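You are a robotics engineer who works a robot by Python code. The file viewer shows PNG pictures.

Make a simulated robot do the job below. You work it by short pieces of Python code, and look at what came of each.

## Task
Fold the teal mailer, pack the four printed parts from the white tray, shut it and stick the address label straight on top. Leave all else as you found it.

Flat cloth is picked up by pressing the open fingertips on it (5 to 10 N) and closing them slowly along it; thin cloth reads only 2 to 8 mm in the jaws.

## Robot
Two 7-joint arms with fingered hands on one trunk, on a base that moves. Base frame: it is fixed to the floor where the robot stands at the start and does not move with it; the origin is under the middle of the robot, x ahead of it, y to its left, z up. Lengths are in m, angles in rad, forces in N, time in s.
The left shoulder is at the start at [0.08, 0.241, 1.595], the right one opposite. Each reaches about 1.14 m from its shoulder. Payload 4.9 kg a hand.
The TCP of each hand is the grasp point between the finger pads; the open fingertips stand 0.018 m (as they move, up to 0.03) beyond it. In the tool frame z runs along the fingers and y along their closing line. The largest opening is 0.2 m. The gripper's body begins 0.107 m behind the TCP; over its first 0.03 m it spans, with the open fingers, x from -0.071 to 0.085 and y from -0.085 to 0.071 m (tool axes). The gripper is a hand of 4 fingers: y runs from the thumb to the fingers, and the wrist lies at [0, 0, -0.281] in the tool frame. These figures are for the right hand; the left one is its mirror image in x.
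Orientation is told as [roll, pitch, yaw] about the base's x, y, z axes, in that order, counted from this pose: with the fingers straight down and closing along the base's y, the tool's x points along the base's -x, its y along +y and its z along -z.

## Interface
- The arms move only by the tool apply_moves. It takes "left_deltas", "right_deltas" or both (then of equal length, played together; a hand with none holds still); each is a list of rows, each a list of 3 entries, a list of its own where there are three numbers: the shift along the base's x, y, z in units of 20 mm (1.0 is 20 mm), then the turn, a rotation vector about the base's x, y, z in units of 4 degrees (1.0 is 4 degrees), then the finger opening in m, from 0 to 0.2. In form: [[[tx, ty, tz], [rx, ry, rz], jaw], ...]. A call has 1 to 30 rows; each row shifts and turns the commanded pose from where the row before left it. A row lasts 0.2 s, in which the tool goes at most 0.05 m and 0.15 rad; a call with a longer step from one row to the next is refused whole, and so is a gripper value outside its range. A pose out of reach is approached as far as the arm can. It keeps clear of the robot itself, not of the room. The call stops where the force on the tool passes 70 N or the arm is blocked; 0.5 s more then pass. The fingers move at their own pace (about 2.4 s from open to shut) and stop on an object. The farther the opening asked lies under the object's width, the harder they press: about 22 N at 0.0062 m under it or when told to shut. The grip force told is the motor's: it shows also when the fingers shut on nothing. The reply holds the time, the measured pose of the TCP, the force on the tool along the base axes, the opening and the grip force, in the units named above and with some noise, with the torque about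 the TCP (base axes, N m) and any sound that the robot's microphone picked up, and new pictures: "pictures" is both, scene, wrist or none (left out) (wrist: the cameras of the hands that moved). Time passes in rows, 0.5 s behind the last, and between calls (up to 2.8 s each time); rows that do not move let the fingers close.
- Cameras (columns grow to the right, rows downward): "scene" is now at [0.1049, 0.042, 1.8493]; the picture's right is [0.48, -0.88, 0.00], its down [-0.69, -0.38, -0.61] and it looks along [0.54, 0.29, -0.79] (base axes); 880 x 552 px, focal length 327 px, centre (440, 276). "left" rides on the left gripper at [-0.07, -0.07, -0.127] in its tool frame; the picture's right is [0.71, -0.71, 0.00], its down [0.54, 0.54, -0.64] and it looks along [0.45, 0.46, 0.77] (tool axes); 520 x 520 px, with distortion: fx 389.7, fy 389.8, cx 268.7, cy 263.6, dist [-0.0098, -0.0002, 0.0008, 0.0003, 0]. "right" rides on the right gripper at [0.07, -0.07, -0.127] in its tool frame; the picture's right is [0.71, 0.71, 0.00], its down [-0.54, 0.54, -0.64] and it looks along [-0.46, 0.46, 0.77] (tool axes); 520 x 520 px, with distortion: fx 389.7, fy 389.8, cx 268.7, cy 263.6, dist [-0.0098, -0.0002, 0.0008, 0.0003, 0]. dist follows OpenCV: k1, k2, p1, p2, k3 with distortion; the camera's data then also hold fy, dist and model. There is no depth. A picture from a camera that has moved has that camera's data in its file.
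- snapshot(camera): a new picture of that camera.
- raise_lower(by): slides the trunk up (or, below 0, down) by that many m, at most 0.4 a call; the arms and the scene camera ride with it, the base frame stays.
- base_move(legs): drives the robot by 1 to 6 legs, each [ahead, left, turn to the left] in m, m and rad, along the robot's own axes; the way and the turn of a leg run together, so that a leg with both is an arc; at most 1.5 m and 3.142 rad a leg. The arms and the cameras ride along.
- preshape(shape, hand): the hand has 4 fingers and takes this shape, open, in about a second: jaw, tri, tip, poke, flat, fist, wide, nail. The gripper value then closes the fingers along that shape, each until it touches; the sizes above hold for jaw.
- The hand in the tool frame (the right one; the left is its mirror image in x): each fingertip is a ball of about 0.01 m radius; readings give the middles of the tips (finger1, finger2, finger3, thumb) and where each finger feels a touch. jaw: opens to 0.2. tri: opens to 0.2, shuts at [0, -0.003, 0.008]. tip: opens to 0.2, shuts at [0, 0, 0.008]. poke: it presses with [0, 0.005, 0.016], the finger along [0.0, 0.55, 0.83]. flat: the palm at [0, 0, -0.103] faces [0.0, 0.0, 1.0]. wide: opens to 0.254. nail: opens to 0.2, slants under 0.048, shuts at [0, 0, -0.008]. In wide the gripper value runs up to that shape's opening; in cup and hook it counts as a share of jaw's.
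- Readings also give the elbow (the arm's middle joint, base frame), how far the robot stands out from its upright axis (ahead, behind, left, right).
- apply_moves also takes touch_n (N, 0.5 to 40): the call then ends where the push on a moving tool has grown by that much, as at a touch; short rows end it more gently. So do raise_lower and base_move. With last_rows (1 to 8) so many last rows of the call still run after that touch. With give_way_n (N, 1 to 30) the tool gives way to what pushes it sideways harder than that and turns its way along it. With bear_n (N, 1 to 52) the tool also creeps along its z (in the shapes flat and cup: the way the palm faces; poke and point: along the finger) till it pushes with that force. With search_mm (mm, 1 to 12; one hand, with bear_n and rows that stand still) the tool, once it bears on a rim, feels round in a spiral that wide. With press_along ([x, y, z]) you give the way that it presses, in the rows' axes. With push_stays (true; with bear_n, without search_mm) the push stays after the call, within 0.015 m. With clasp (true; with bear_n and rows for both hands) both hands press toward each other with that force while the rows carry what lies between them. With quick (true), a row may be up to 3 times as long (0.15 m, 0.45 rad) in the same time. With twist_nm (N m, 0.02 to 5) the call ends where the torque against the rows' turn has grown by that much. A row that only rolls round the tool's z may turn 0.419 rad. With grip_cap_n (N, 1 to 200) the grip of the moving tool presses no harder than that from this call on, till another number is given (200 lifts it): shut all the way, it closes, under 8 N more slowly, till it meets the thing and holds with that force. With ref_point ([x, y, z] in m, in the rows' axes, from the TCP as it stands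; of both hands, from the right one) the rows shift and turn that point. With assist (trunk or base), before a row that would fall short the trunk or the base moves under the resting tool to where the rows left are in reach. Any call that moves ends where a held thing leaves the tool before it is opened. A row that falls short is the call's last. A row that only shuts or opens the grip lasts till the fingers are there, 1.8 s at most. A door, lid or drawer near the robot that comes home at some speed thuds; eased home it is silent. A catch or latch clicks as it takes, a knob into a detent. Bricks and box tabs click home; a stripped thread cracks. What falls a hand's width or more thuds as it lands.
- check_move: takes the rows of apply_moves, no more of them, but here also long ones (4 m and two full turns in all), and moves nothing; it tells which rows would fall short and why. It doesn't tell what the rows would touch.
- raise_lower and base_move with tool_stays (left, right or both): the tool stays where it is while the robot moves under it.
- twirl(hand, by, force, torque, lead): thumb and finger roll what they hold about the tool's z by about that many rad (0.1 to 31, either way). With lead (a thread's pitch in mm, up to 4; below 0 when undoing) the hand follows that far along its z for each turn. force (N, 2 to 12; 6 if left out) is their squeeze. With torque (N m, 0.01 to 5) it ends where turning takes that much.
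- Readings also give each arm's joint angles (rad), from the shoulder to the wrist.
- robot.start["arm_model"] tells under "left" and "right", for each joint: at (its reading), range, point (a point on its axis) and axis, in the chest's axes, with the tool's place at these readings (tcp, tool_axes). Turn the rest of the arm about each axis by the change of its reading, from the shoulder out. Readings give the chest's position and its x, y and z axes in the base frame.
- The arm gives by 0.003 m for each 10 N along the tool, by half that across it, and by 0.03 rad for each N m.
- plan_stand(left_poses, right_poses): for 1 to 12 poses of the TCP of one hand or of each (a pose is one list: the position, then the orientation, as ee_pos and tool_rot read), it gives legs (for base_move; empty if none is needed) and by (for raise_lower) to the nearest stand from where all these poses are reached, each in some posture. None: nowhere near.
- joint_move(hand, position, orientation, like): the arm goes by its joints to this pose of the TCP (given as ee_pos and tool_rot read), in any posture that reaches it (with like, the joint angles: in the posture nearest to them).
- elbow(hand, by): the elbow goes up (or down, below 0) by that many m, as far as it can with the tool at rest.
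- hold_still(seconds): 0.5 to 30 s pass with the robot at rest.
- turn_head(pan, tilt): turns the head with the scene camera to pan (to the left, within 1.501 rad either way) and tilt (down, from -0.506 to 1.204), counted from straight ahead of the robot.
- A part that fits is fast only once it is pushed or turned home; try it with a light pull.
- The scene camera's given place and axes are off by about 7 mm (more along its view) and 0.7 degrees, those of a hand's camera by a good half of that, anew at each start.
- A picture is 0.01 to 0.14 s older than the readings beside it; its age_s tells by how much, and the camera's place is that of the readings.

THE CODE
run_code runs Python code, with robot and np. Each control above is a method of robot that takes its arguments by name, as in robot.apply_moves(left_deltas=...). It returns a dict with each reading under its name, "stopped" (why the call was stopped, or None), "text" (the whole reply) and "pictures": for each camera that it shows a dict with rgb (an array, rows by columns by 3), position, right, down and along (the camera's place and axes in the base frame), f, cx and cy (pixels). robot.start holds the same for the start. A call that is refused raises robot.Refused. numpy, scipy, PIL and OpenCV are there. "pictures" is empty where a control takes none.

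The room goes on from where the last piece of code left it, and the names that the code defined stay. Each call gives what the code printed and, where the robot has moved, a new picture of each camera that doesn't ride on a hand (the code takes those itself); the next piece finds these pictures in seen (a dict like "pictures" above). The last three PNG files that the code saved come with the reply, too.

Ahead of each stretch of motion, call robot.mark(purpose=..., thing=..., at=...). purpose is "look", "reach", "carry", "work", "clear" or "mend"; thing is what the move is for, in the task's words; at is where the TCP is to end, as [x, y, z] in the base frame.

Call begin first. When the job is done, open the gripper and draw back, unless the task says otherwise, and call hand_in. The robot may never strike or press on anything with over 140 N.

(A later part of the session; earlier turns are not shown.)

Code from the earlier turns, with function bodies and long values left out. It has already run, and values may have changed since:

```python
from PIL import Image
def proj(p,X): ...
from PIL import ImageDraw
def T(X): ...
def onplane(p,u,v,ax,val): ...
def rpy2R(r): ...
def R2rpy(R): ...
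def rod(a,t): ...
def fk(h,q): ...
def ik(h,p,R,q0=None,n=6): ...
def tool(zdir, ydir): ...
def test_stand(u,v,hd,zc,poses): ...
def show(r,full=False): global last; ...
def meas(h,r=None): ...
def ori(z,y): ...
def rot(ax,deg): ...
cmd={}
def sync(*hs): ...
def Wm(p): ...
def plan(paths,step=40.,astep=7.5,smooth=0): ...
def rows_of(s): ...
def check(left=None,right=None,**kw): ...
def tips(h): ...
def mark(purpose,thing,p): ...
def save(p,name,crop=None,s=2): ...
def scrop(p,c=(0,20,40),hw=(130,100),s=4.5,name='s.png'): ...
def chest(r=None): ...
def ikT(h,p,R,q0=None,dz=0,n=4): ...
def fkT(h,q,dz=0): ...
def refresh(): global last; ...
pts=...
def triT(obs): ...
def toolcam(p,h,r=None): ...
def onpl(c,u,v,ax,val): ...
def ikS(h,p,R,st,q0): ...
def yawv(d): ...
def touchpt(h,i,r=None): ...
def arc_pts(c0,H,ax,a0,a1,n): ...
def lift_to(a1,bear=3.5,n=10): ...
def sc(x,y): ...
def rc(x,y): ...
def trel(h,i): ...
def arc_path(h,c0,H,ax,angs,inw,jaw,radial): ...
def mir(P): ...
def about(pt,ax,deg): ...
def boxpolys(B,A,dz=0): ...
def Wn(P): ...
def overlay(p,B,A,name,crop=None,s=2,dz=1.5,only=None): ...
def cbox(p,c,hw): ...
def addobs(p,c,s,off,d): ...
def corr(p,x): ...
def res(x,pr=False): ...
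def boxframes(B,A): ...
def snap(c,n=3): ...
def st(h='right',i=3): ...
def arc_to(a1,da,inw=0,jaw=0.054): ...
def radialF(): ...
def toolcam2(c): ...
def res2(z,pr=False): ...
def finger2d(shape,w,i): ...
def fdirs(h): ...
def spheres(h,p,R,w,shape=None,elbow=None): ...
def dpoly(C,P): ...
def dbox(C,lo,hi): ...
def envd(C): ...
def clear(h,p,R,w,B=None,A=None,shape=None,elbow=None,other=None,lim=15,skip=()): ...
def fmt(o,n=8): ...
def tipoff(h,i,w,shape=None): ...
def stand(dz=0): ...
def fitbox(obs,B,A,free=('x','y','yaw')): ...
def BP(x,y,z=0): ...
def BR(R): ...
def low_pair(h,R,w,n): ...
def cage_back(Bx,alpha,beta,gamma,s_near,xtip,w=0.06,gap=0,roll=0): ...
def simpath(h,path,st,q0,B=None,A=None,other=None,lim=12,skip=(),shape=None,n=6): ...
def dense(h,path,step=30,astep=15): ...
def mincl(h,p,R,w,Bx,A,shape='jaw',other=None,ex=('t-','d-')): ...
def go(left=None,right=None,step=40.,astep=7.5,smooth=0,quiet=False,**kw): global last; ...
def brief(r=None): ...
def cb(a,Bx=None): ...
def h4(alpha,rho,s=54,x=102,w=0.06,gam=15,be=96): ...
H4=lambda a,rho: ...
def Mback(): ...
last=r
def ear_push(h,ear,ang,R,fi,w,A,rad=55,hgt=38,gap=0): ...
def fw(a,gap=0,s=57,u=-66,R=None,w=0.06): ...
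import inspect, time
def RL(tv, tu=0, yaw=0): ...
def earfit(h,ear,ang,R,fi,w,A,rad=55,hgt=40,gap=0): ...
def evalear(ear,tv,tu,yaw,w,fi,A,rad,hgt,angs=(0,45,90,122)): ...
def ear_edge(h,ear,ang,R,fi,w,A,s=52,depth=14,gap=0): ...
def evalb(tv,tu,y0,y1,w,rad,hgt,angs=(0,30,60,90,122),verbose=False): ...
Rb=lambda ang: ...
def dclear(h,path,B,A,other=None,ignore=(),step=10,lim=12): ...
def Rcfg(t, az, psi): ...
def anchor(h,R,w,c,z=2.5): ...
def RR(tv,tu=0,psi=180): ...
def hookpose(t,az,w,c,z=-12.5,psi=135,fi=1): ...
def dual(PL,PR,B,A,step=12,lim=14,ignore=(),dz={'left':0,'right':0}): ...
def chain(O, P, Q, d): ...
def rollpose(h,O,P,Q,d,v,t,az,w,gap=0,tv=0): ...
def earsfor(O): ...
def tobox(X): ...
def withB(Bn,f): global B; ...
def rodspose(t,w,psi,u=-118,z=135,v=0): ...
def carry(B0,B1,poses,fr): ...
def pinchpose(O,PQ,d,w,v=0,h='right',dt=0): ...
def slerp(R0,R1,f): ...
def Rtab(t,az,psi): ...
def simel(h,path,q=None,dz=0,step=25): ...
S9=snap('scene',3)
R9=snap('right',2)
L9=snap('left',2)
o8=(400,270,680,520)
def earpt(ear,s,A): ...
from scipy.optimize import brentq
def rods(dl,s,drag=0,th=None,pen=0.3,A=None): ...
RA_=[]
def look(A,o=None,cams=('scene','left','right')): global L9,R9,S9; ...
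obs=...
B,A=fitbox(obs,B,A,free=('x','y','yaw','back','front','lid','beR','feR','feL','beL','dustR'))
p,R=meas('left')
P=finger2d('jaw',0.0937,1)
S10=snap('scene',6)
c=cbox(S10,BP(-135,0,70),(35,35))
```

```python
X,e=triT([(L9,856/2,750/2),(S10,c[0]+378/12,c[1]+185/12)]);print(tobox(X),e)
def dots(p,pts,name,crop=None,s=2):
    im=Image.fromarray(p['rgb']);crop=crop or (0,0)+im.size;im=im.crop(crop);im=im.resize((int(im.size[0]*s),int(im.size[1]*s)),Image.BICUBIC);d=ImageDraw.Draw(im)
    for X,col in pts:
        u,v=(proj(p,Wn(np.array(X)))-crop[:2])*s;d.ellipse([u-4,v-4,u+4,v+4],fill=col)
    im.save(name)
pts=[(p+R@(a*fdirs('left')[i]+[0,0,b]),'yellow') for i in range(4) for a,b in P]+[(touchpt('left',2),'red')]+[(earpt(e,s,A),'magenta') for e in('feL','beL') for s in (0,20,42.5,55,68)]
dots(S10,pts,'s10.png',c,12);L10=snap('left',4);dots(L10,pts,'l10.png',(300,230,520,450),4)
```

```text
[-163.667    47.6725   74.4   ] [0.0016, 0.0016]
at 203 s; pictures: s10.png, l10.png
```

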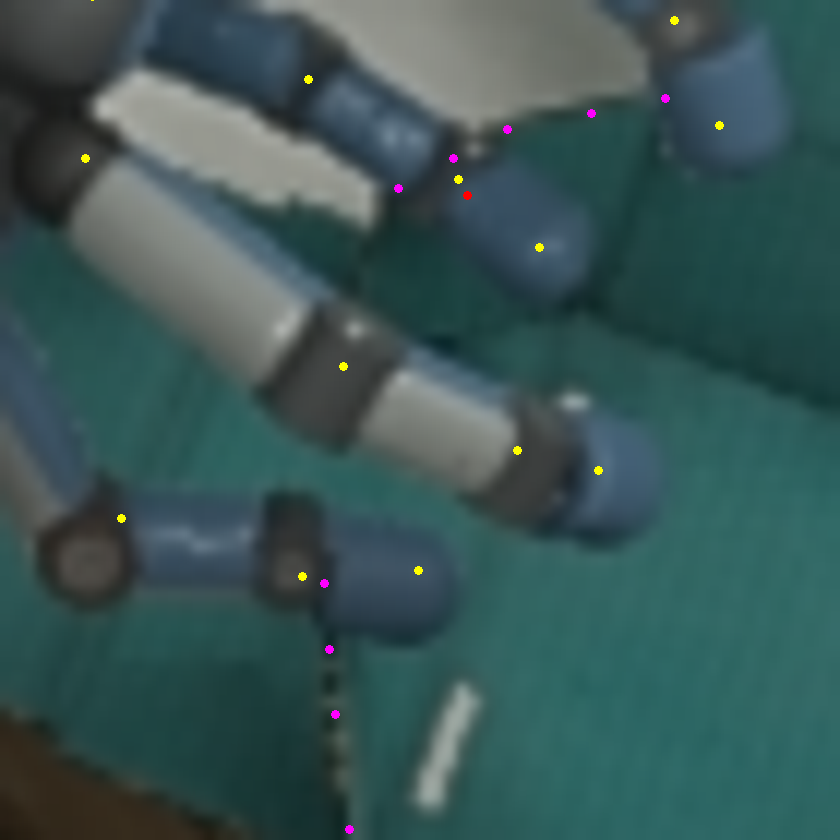

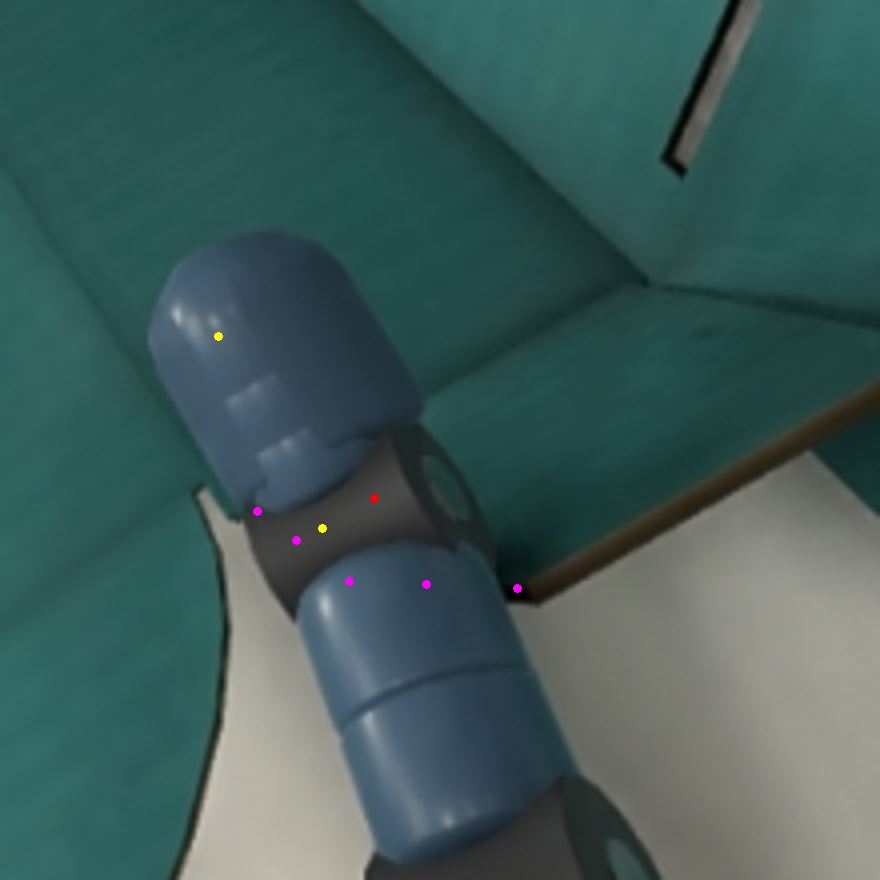

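```python
def dipoff(R,w):
    a,b=finger2d('jaw',w,1)[2];return np.mean([R@(a*fdirs('left')[i]+[0,0,b]) for i in (2,3)],axis=0)
def dipw(lat): return brentq(lambda w:finger2d('jaw',w,1)[2,0]/2**.5-lat,0,0.2)
def rodstep(d,lat1,t1,n,roll=0):
    p0,R0,w0=cmd['left'];D0=p0+dipoff(R0,w0);lat0=finger2d('jaw',w0,1)[2,0]/2**.5
    R1=rot(BR(np.eye(3))[:,0],roll)@Rcfg(t1,180,45);out=[]
    for f in np.linspace(0,1,n+1)[1:]:
        w=round(dipw(lat0+(lat1-lat0)*f),4);R=slerp(R0,R1,f);g=f**0.8
        out.append((D0+BR(np.eye(3))@(np.array(d)*[f,f,g])-dipoff(R,w),R,w))
    return out
print(finger2d('jaw',cmd['left'][2],1)[2,0]/2**.5)
st=rodstep([11,2,-8.5],37,68,8,roll=1.5);print([x[2] for x in st])
r=go(left=st+[(None,)]*2,step=10)
print(np.round(np.array(last['left_fingertips'])*1000,1).tolist())
Ax={**A,'front':76,'back':76,'feL':72,'beL':54,'feR':78,'beR':74};look(Ax)
```

```text
49.866584422837704
[0.0866, 0.0799, 0.0732, 0.0665, 0.0599, 0.0553, 0.0506, 0.046]
t=203.8 stopped in row 3 (left hand): the held thing left the tool; the commanded p
 L p[   9.  -112.1  122.3] z[ 0.84  0.4  -0.35] F[ 0.6 -0.3 -0.8] w0.0628 g19.8 el[  -8. -573.  171.] 
 R p[265.2  12.2  97.9] z[-0.26 -0.13 -0.96] F[-0.1  0.3  0. ] w0.0305 g21.8 el[ 640. -207.  233.] touch [[262.0, 6.0, 98.0], [260.0, 14.0, 96.0], [263.0, 19.0, 94.0], [270.0, 6.0, 96.0]]
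[[-29.0, -0.2, 2.7], [0.8, 28.7, 3.1], [29.1, 0.4, 3.4], [-0.3, -33.9, 3.8]]
at 204 s; pictures: scene, s9o.png, l9o.png, r9o.png
```

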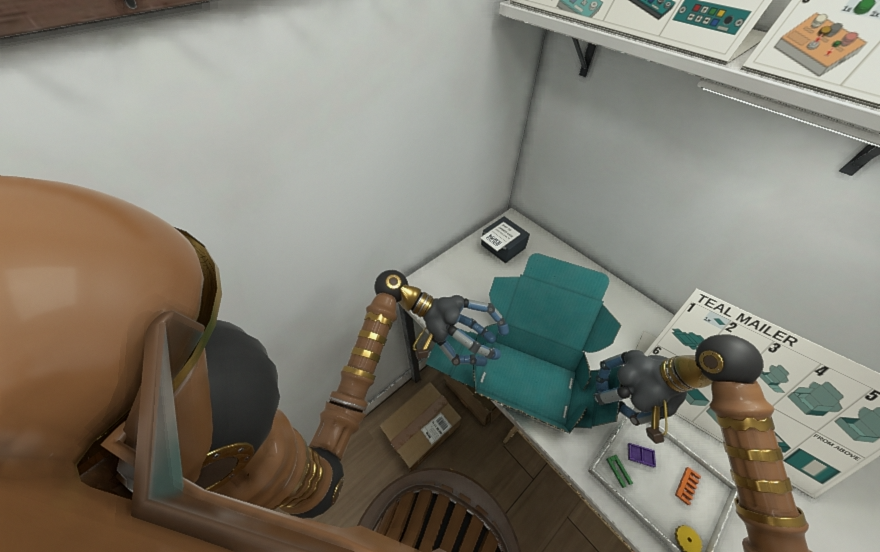

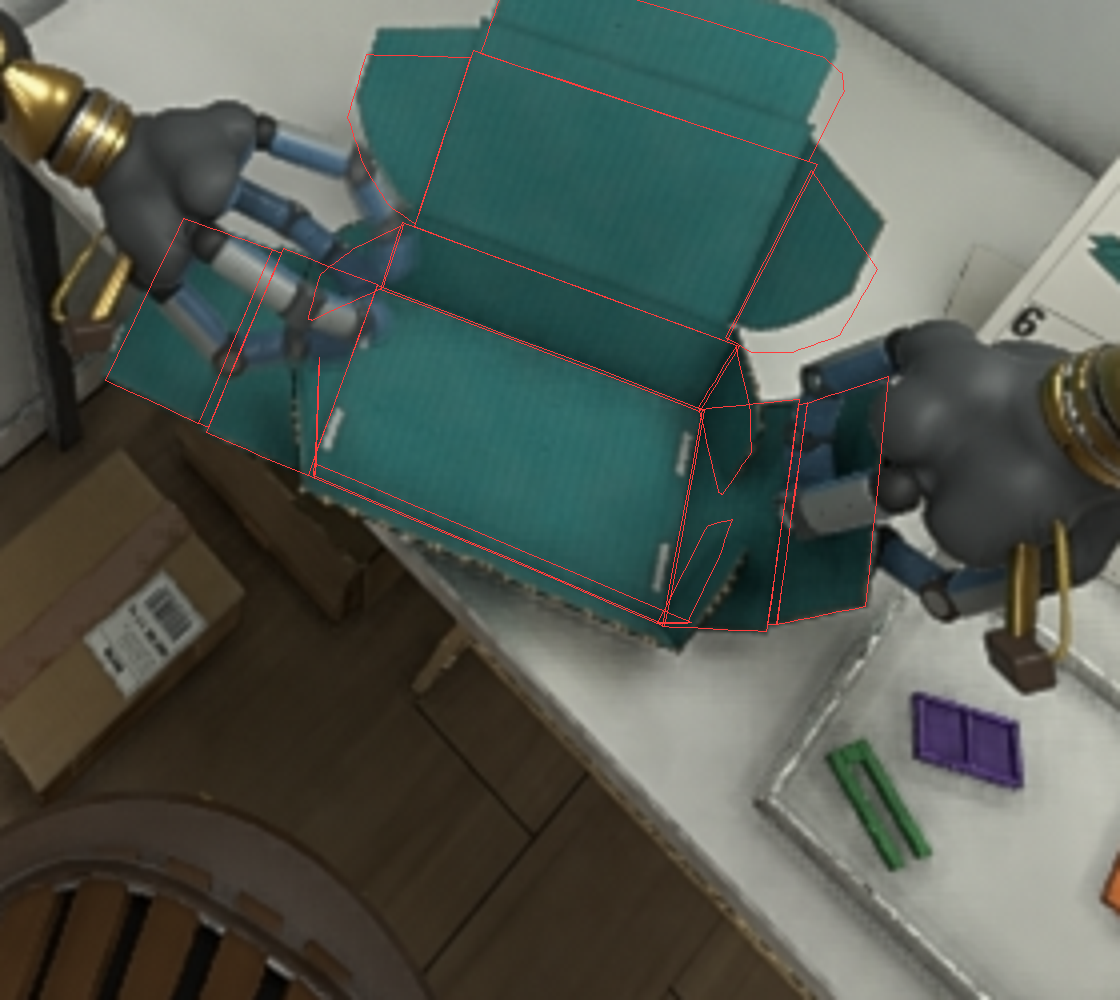

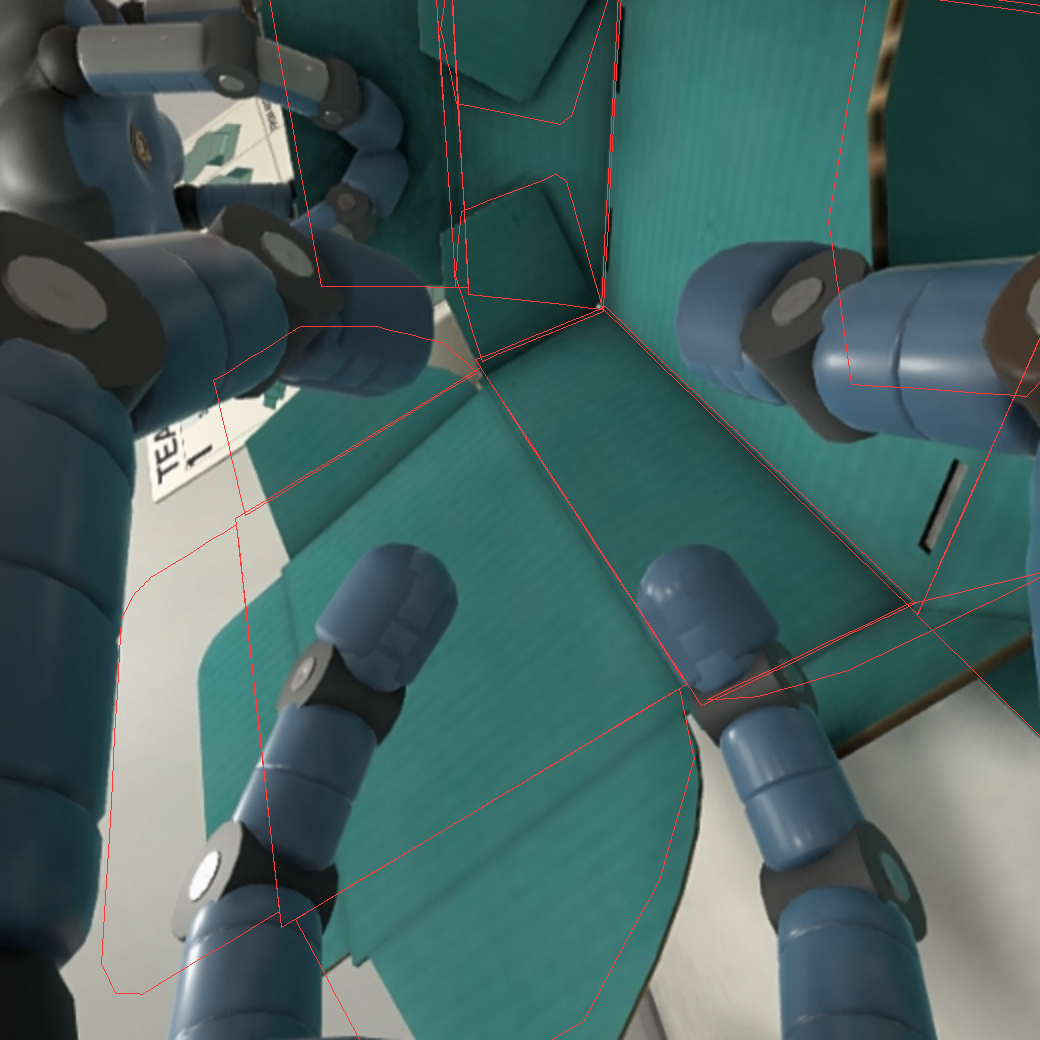

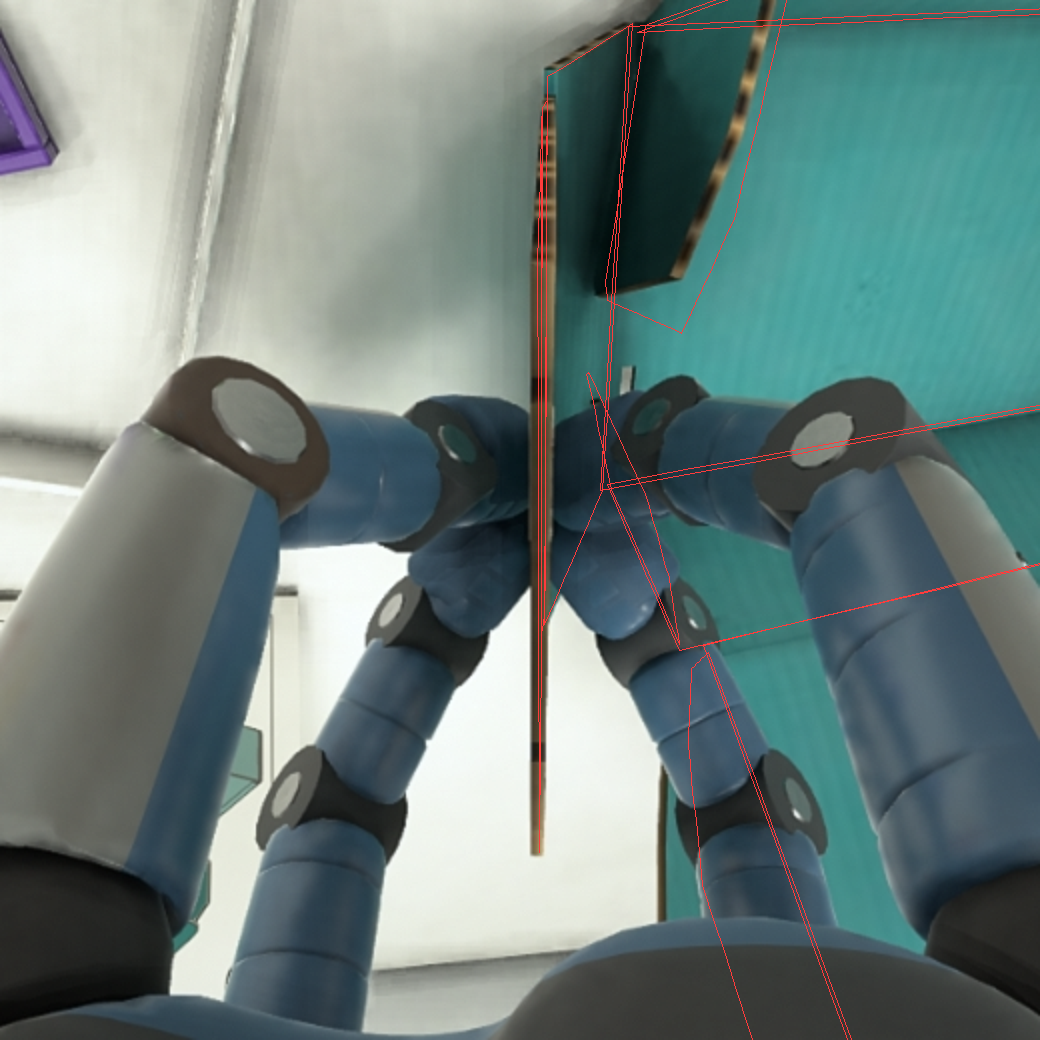

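```python
print(last['stopped']);print(last['text'][-900:])
print(cmd['left'][2])
last=robot.hold_still(seconds=0.5);brief()
print(np.round(np.array(last['left_fingertips'])*1000,1).tolist())
print({k:v for k,v in robot.start.items() if k not in last and k not in('pictures','text','arm_model')})
print([m for m in dir(robot) if not m.startswith('_')])
```

```text
stopped in row 3 (left hand): the held thing left the tool; the commanded pose is now the measured one
03]
right_gripper_width: 0.0305
right_grasp_force: 21.8
right_shape: jaw
right_fingertips: [[0.0102, 0.001, 0.0002], [0.0003, 0.0113, 0.0002], [-0.0122, 0.0001, 0.0015], [-0.0003, -0.0134, 0.0019]]
right_touch: [[0.0064, 0.0008, 0.0012], [-0.0008, 0.0055, 0.003], [-0.0067, 0.0038, 0.0035], [0.0037, -0.0074, 0.0015]]
right_joint angles: [-1.806, -0.548, 1.51, 2.1, 0.869, -1.836, -0.201]
right_elbow: [0.6671, -0.2421, 1.0827]
left joints allow a turn about the tool's z of: [2.269, -3.491]
trunk travel left (down, up): [-0.484, 0.356]
robot x, y, heading: [0.2543, 0.0233, 0.633]
stands out: [0.585, 0.3, 0.423, 0.543]
chest position: [0.2611, 0.0244, 1.4649]
chest axes: [[0.8059, 0.592, -0.0026], [-0.592, 0.8059, 0.0004], [0.0023, 0.0012, 1.0]]
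head pan, tilt: [0.496, 0.906]
stops so far: 1
stopped in row 3 (left hand): the held thing left the tool; the commanded pose is now the measured one
0.046
t=204.9 
 L p[   8.8 -112.   122.5] z[ 0.84  0.4  -0.35] F[-0.1 -0.5  1.4] w0.0734 g0.1 el[  -8. -573.  171.] touch [None, None, None, [2.0, -161.0, 80.0]]
 R p[265.1  12.2  97.8] z[-0.26 -0.13 -0.96] F[-0.3  0.2 -0.3] w0.0309 g22.1 el[ 640. -207.  233.] touch [[263.0, 7.0, 98.0], [259.0, 15.0, 96.0], [263.0, 20.0, 94.0], [271.0, 6.0, 96.0]]
[[-46.7, -0.3, 8.2], [-0.5, 46.6, 7.7], [45.5, 0.3, 8.2], [-0.3, -46.2, 8.2]]
{}
['Refused', 'start']
at 205 s; pictures: scene
```

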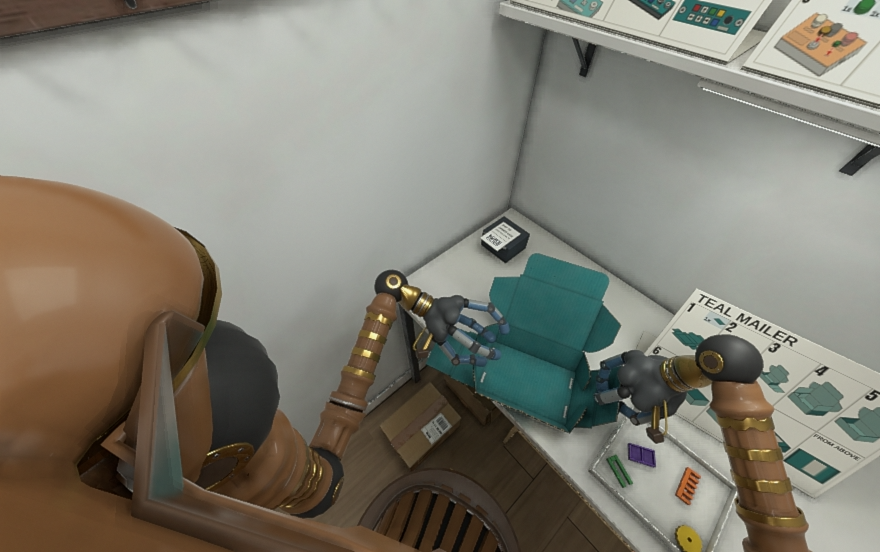

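```python
cmd['left'][2]=0.0732
A0=dict(A);A0.update(beL=43,back=66.5)
def distoff(R,w,idx):
    m=finger2d('jaw',w,1)[2:].mean(0);return np.mean([R@(m[0]*fdirs('left')[i]+[0,0,m[1]]) for i in idx],axis=0)
midw=lambda lat:brentq(lambda w:finger2d('jaw',w,1)[2:].mean(0)[0]/2**.5-lat,0,0.2) if lat<75.5 else 0.2
def rods2(f,pre):
    Ai={**A0,'front':63+27*f,'back':66.5+23.5*f,'feL':62.5+6*f,'beL':43+19*f}
    Ef,Eb=tobox(earpt('feL',42.5,Ai)),tobox(earpt('beL',42.5,Ai))
    lat=min((Eb[1]-Ef[1])/2+4+1.5*f,75.6);w=round(midw(lat),4)
    P=finger2d('jaw',w,1);sl=lambda a,b:np.degrees(np.arctan2((P[a,0]-P[b,0])/2**.5,P[b,1]-P[a,1]))
    t=float(np.clip(90-(0.75*sl(2,3)+0.25*sl(1,2))+5,56,88));roll=np.degrees((Eb[2]-Ef[2])/(2*lat))
    R=rot(BR(np.eye(3))[:,0],roll)@Rcfg(t,180,135);E=(Ef+Eb)/2
    return (BP(E[0]+1,E[1],E[2]+10-pre)-distoff(R,w,(1,2)),R,w),Ai,t
fs=np.linspace(0,1,17);RD=[];RA_=[]
for f in fs:
    wp,Ai,t=rods2(f,5+3*f);RD.append(wp);RA_.append(Ai)
    if round(f*16)%2==0: print('%.2f w%.3f t%.0f'%(f,wp[2],t),tobox(wp[0]).round(1),[tobox(wp[0]+wp[1]@tipoff('left',i,wp[2])).round().tolist() for i in(1,2)])
pL,RL0=meas('left');top=rods2(0,-4)[0]
PL=[(pL+[-3,-2,22],RL0,0.0732),(pL+[-12,-6,62],slerp(RL0,top[1],0.45),0.0732),(top[0]+[0,0,26],slerp(RL0,top[1],0.85),0.2),(top[0]+[0,0,14],top[1],0.2),top]
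oR=spheres('right',*meas('right'),0.0,elbow=T(last['right_elbow'])*1000)[0]
print(fmt(dclear('left',PL,B,A0,oR),8));q=simel('left',PL+RD)
q=simpath('left',RD[::4],stand(),q,B,RA_[::4],oR,lim=12,n=9)
```

```text
0.00 w0.200 t88 [-130.     3.6  156. ] [[-125.0, 79.0, 76.0], [-125.0, -76.0, 80.0]]
0.12 w0.186 t88 [-129.5    3.2  151.9] [[-124.0, 74.0, 77.0], [-124.0, -71.0, 81.0]]
0.25 w0.170 t88 [-129.2    2.8  146.6] [[-123.0, 68.0, 78.0], [-123.0, -65.0, 81.0]]
0.38 w0.154 t88 [-128.7    2.5  141.1] [[-123.0, 63.0, 79.0], [-123.0, -60.0, 81.0]]
0.50 w0.138 t86 [-126.6    2.2  135.2] [[-122.0, 57.0, 78.0], [-122.0, -54.0, 80.0]]
0.62 w0.122 t82 [-122.     1.8  128.6] [[-121.0, 52.0, 77.0], [-121.0, -49.0, 78.0]]
0.75 w0.108 t77 [-118.5    1.5  121.8] [[-120.0, 46.0, 75.0], [-120.0, -44.0, 76.0]]
0.88 w0.094 t73 [-115.6    1.3  114.7] [[-120.0, 41.0, 74.0], [-120.0, -39.0, 74.0]]
1.00 w0.080 t68 [-113.3    1.   107.4] [[-119.0, 36.0, 72.0], [-119.0, -34.0, 72.0]]
f4m-feL:1 f3t-feL:1 f3d-feL:3 f2d-beL:3 f2t-beL:4 f2m-beL:4 f4d-feL:4 f3m-feL:9
left max err 0.0 q4max 1.96 q6min -1.91 q7 -0.57..0.96 elbow u -4..-2 wrist u min -261
[  -4. -113.  156.] e0 q4 1.8 q6 -1.8 q7 0.9 f3t-feL:-7 f2d-beL:-6 f3d-feL:-5 f2m-beL:-4 f2t-beL:-4 f3m-feL:4
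[  -3. -113.  147.] e0 q4 1.7 q6 -1.8 q7 0.9 f3t-feL:-7 f2d-beL:-7 f3d-feL:-5 f2m-beL:-5 f2t-beL:-4 f3m-feL:3
[  -0. -113.  135.] e0 q4 1.7 q6 -1.8 q7 0.8 f2d-beL:-8 f3t-feL:-8 f3d-feL:-6 f2t-beL:-4 f2m-beL:-4 f3m-feL:3
[   7. -110.  122.] e0 q4 1.8 q6 -1.8 q7 0.9 f2d-beL:-9 f3t-feL:-8 f3d-feL:-8 f2t-beL:-5 f2m-beL:-3 f3m-feL:2
[  12. -108.  107.] e0 q4 1.9 q6 -1.7 q7 0.9 f2d-beL:-11 f3d-feL:-9 f3t-feL:-9 f2t-beL:-6 f2m-beL:-2 f3m-feL:2
at 205 s; pictures: none, as the robot has not moved
```

```python
du=BR(np.eye(3))[:,0]*3
RD=[(p+du,R,w) for p,R,w in RD];PL[-1]=(PL[-1][0]+du,)+PL[-1][1:]
RDd=[(RD[i][0],RD[i][1],RD[max(i-1,0)][2]) for i in range(len(RD))]
mark('mend','long walls, drawn upright by the left ears',RD[-1][0])
r=go(left=PL+[RD[0]+(5,)],step=25,grip_cap_n=8)
print(np.round(np.array(last['left_fingertips'])*1000,1).tolist())
if not r['stopped']:
    r=go(left=RDd[1:6]+[RD[5]],step=10)
    print(np.round(np.array(last['left_fingertips'])*1000,1).tolist(),RD[5][2])
look(RA_[5])
```

```text
t=208.8 
 L p[  -2.2 -110.6  157.4] z[ 0.9   0.43 -0.04] F[-2.4 -0.8 10. ] w0.1987 g0.1 el[  -3. -563.  169.] touch [None, [-41.0, -49.0, 75.0], [28.0, -180.0, 79.0], None]
 R p[265.1  11.9  97.8] z[-0.26 -0.13 -0.96] F[-0.3  0.6 -0.5] w0.0310 g21.6 el[ 640. -207.  233.] touch [[264.0, 7.0, 98.0], [259.0, 15.0, 95.0], [263.0, 19.0, 95.0], [271.0, 5.0, 95.0]]
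[[-109.6, 0.2, 8.5], [-3.1, 106.8, 8.7], [106.1, -2.5, 9.0], [-0.3, -109.3, 7.7]]
t=211.0 
 L p[  -1.4 -109.9  147.7] z[ 0.9   0.43 -0.04] F[-1.9 -1.  12.8] w0.1554 g0.0 el[  -2. -565.  168.] touch [None, [-37.0, -56.0, 75.0], [25.0, -171.0, 77.0], None]
 R p[265.2  11.9  98.1] z[-0.26 -0.13 -0.96] F[ 0.2  0.8 -0.2] w0.0311 g21.5 el[ 641. -210.  236.] touch [[264.0, 7.0, 98.0], [260.0, 16.0, 96.0], [263.0, 21.0, 94.0], [271.0, 5.0, 95.0]]
  ! left off cmd by [-1.7  1.8  3.8] deg 0.4
[[-90.7, 0.5, 7.8], [-2.9, 88.9, 7.9], [89.5, -3.1, 7.3], [0.6, -91.5, 7.4]] 0.1618
at 211 s; pictures: scene, s9o.png, l9o.png, r9o.png
```

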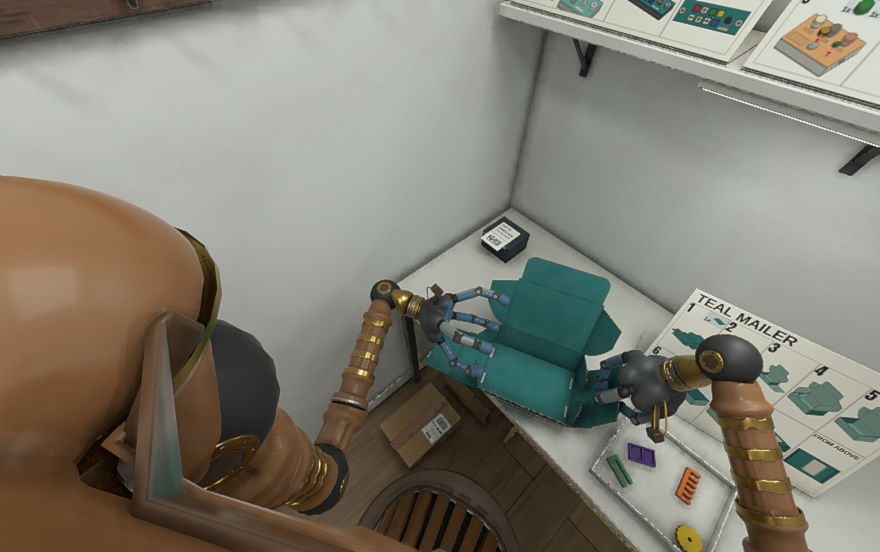

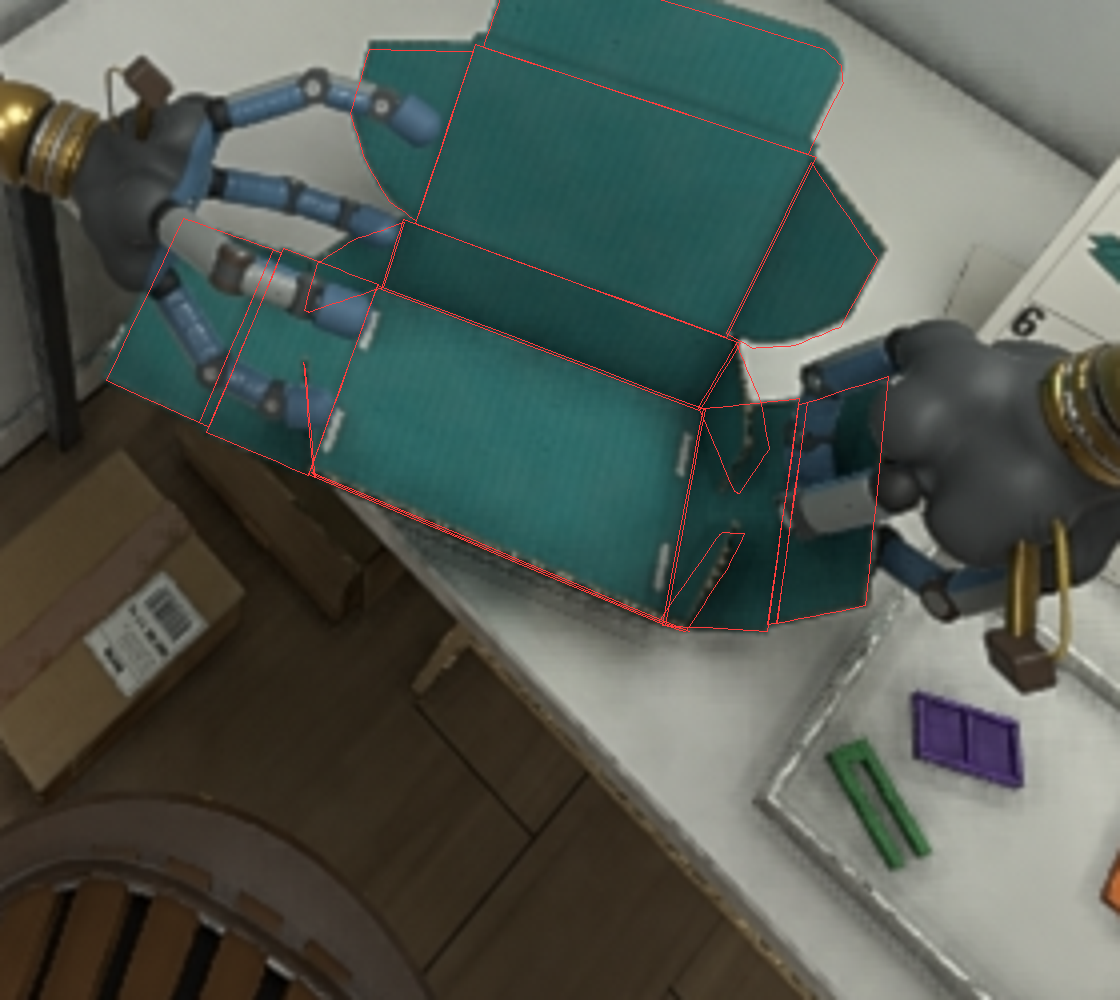

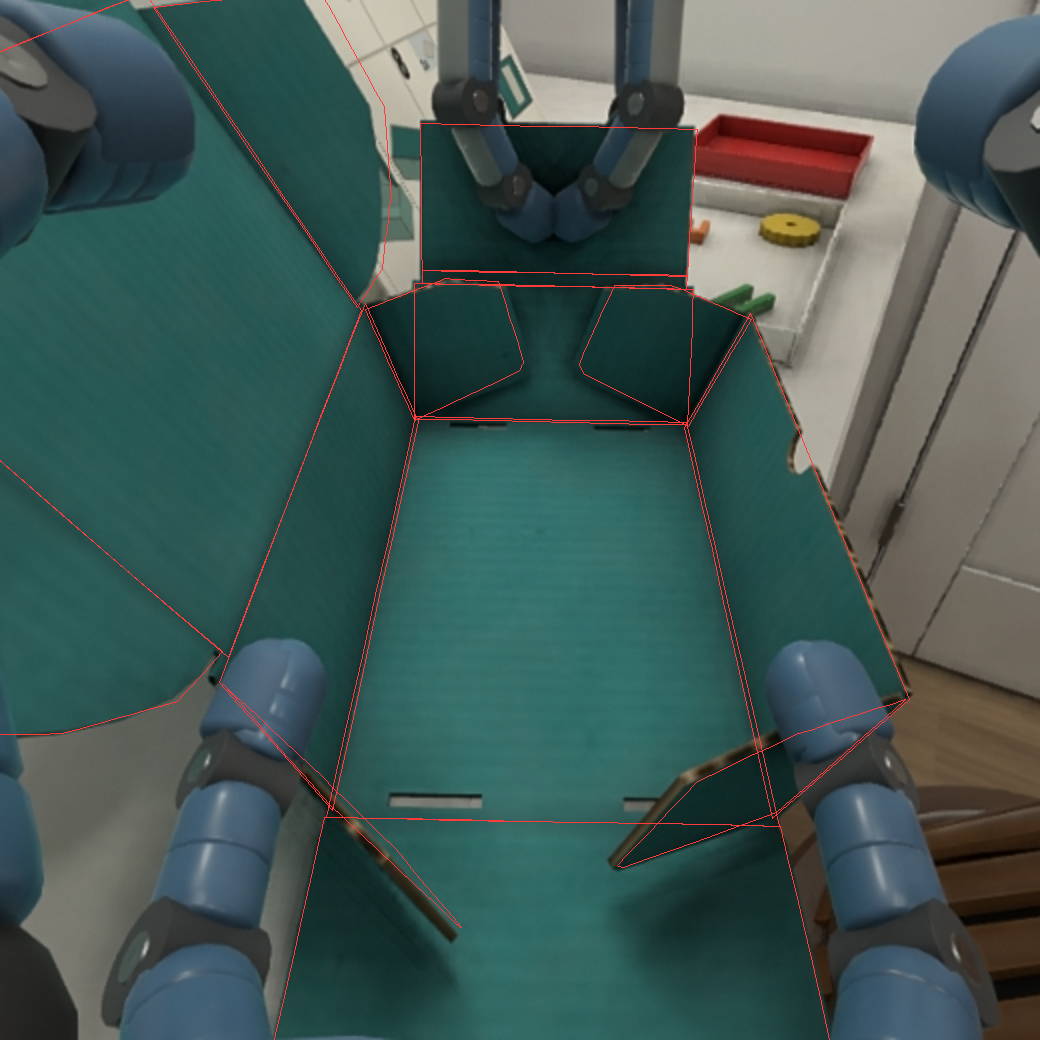

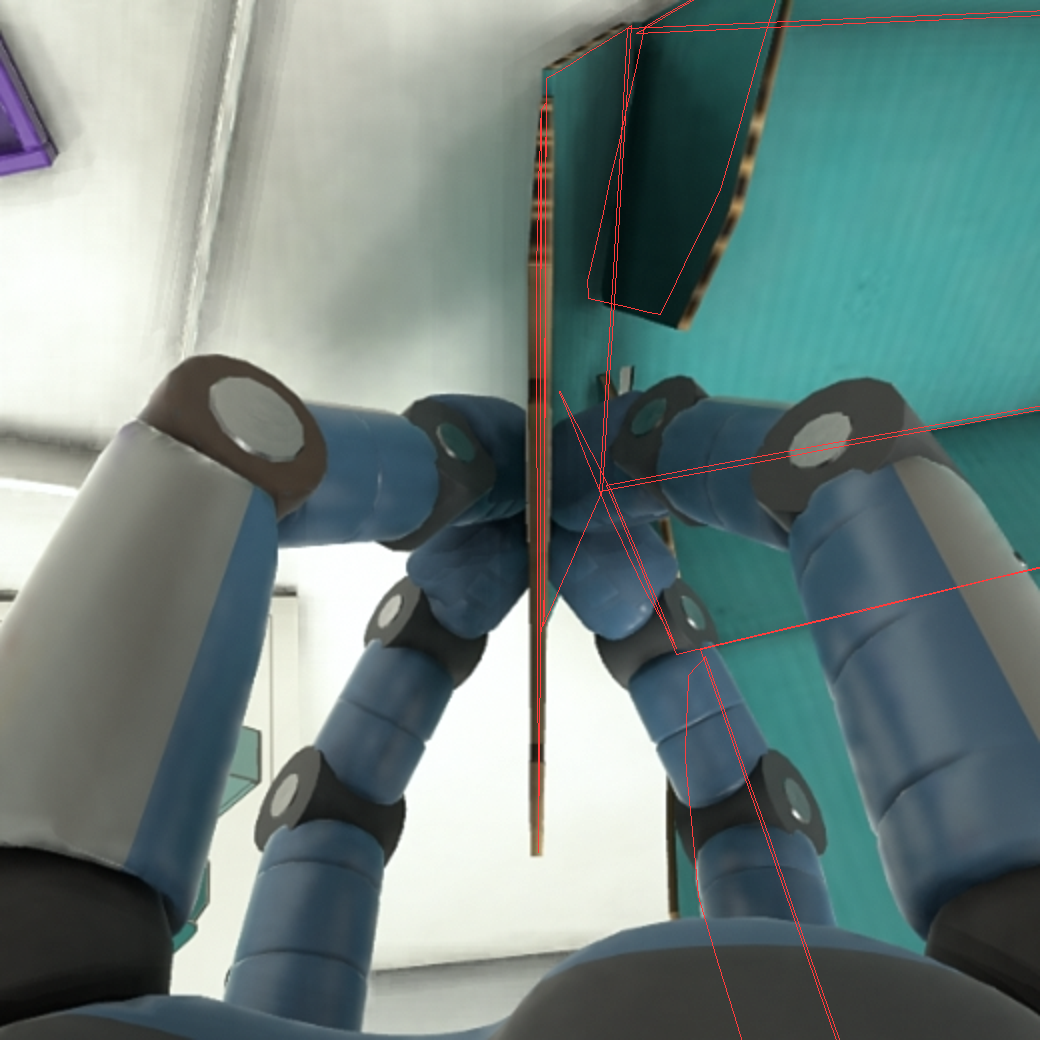

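```python
mark('work','long walls, drawn upright by the left ears',RD[-1][0])
r=go(left=RDd[6:13]+[RD[12]],step=10)
print(np.round(np.array(last['left_fingertips'])*1000,1).tolist(),RD[12][2])
look(RA_[12],cams=('left',))
```

```text
t=213.5 
 L p[   7.8 -106.4  124.3] z[ 0.88  0.42 -0.22] F[-0.9 -0.2  9. ] w0.1030 g0.1 el[   0. -566.  171.] touch [None, [-23.0, -69.0, 72.0], [22.0, -150.0, 72.0], None]
 R p[265.1  12.1  98. ] z[-0.26 -0.13 -0.96] F[0.1 0.3 0.3] w0.0318 g22.5 el[ 640. -206.  232.] touch [[262.0, 7.0, 99.0], [260.0, 16.0, 96.0], [262.0, 21.0, 95.0], [270.0, 6.0, 96.0]]
  ! left off cmd by [-2.4  1.9  2.5] deg 0.4
[[-62.3, 0.1, 7.7], [-2.2, 56.3, 7.6], [57.9, -2.0, 7.1], [-0.2, -62.8, 8.1]] 0.1078
at 214 s; pictures: scene, l9o.png
```

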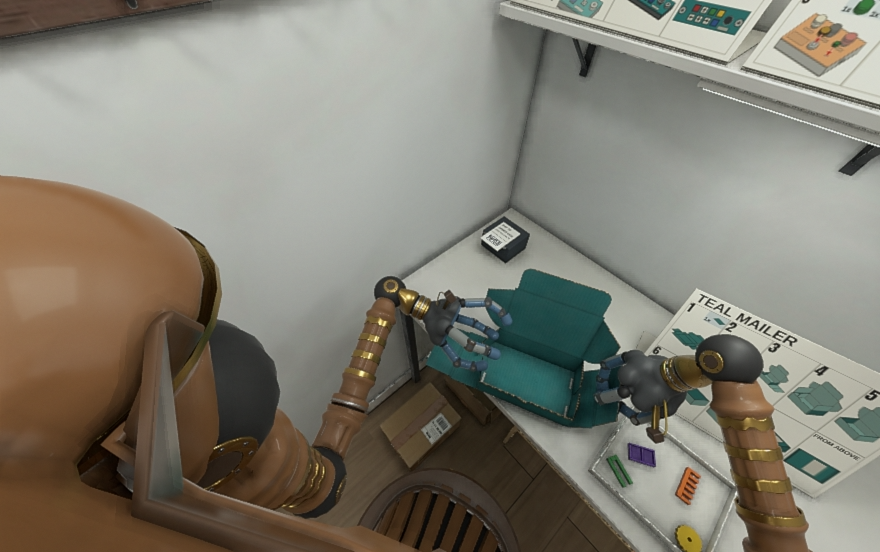

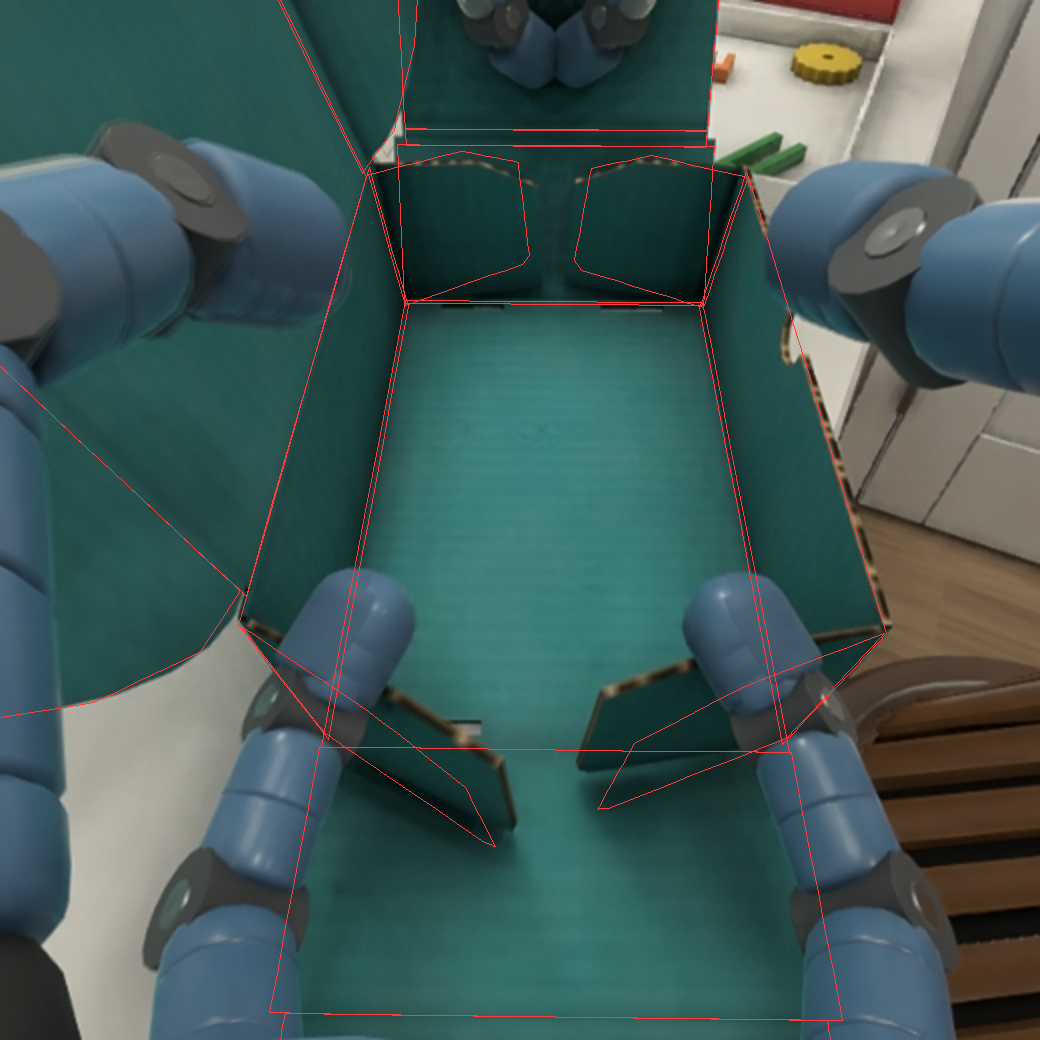

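```python
print(last['time'], tobox(cmd['left'][0]).round(1), cmd['left'][2], tobox(RD[12][0]).round(1))
if np.linalg.norm(cmd['left'][0]-RD[12][0])<1:
    mark('work','long walls, drawn upright by the left ears',RD[-1][0])
    fin=[(p+[0,0,-1.5*i/4],R,w) for i,(p,R,w) in enumerate(RDd[13:]+[RD[16]])]
    r=go(left=fin+[(None,)],step=10)
    print(np.round(np.array(last['left_fingertips'])*1000,1).tolist(),RD[16][2])
    Ax={**RA_[16],'feL':80,'beL':66,'feR':88,'beR':88};look(Ax)
```

```text
213.5 [-115.5    1.5  121.8] 0.1078 [-115.5    1.5  121.8]
t=215.8 
 L p[  13.  -105.5  110. ] z[ 0.83  0.41 -0.37] F[-0.2  0.5 11.9] w0.0777 g0.1 el[  -2. -570.  169.] touch [None, [-14.0, -76.0, 69.0], [22.0, -139.0, 69.0], None]
 R p[265.3  12.   98.1] z[-0.26 -0.13 -0.96] F[-0.3  1.3 -0.5] w0.0316 g22.4 el[ 639. -208.  236.] touch [[263.0, 7.0, 98.0], [260.0, 15.0, 96.0], [261.0, 20.0, 94.0], [271.0, 6.0, 97.0]]
  ! left off cmd by [-2.   1.   4.1] deg 0.4
[[-49.1, 0.3, 7.5], [-2.0, 42.3, 6.1], [44.1, -0.4, 7.0], [0.0, -50.5, 8.6]] 0.0798
at 216 s; pictures: scene, s9o.png, l9o.png, r9o.png
```

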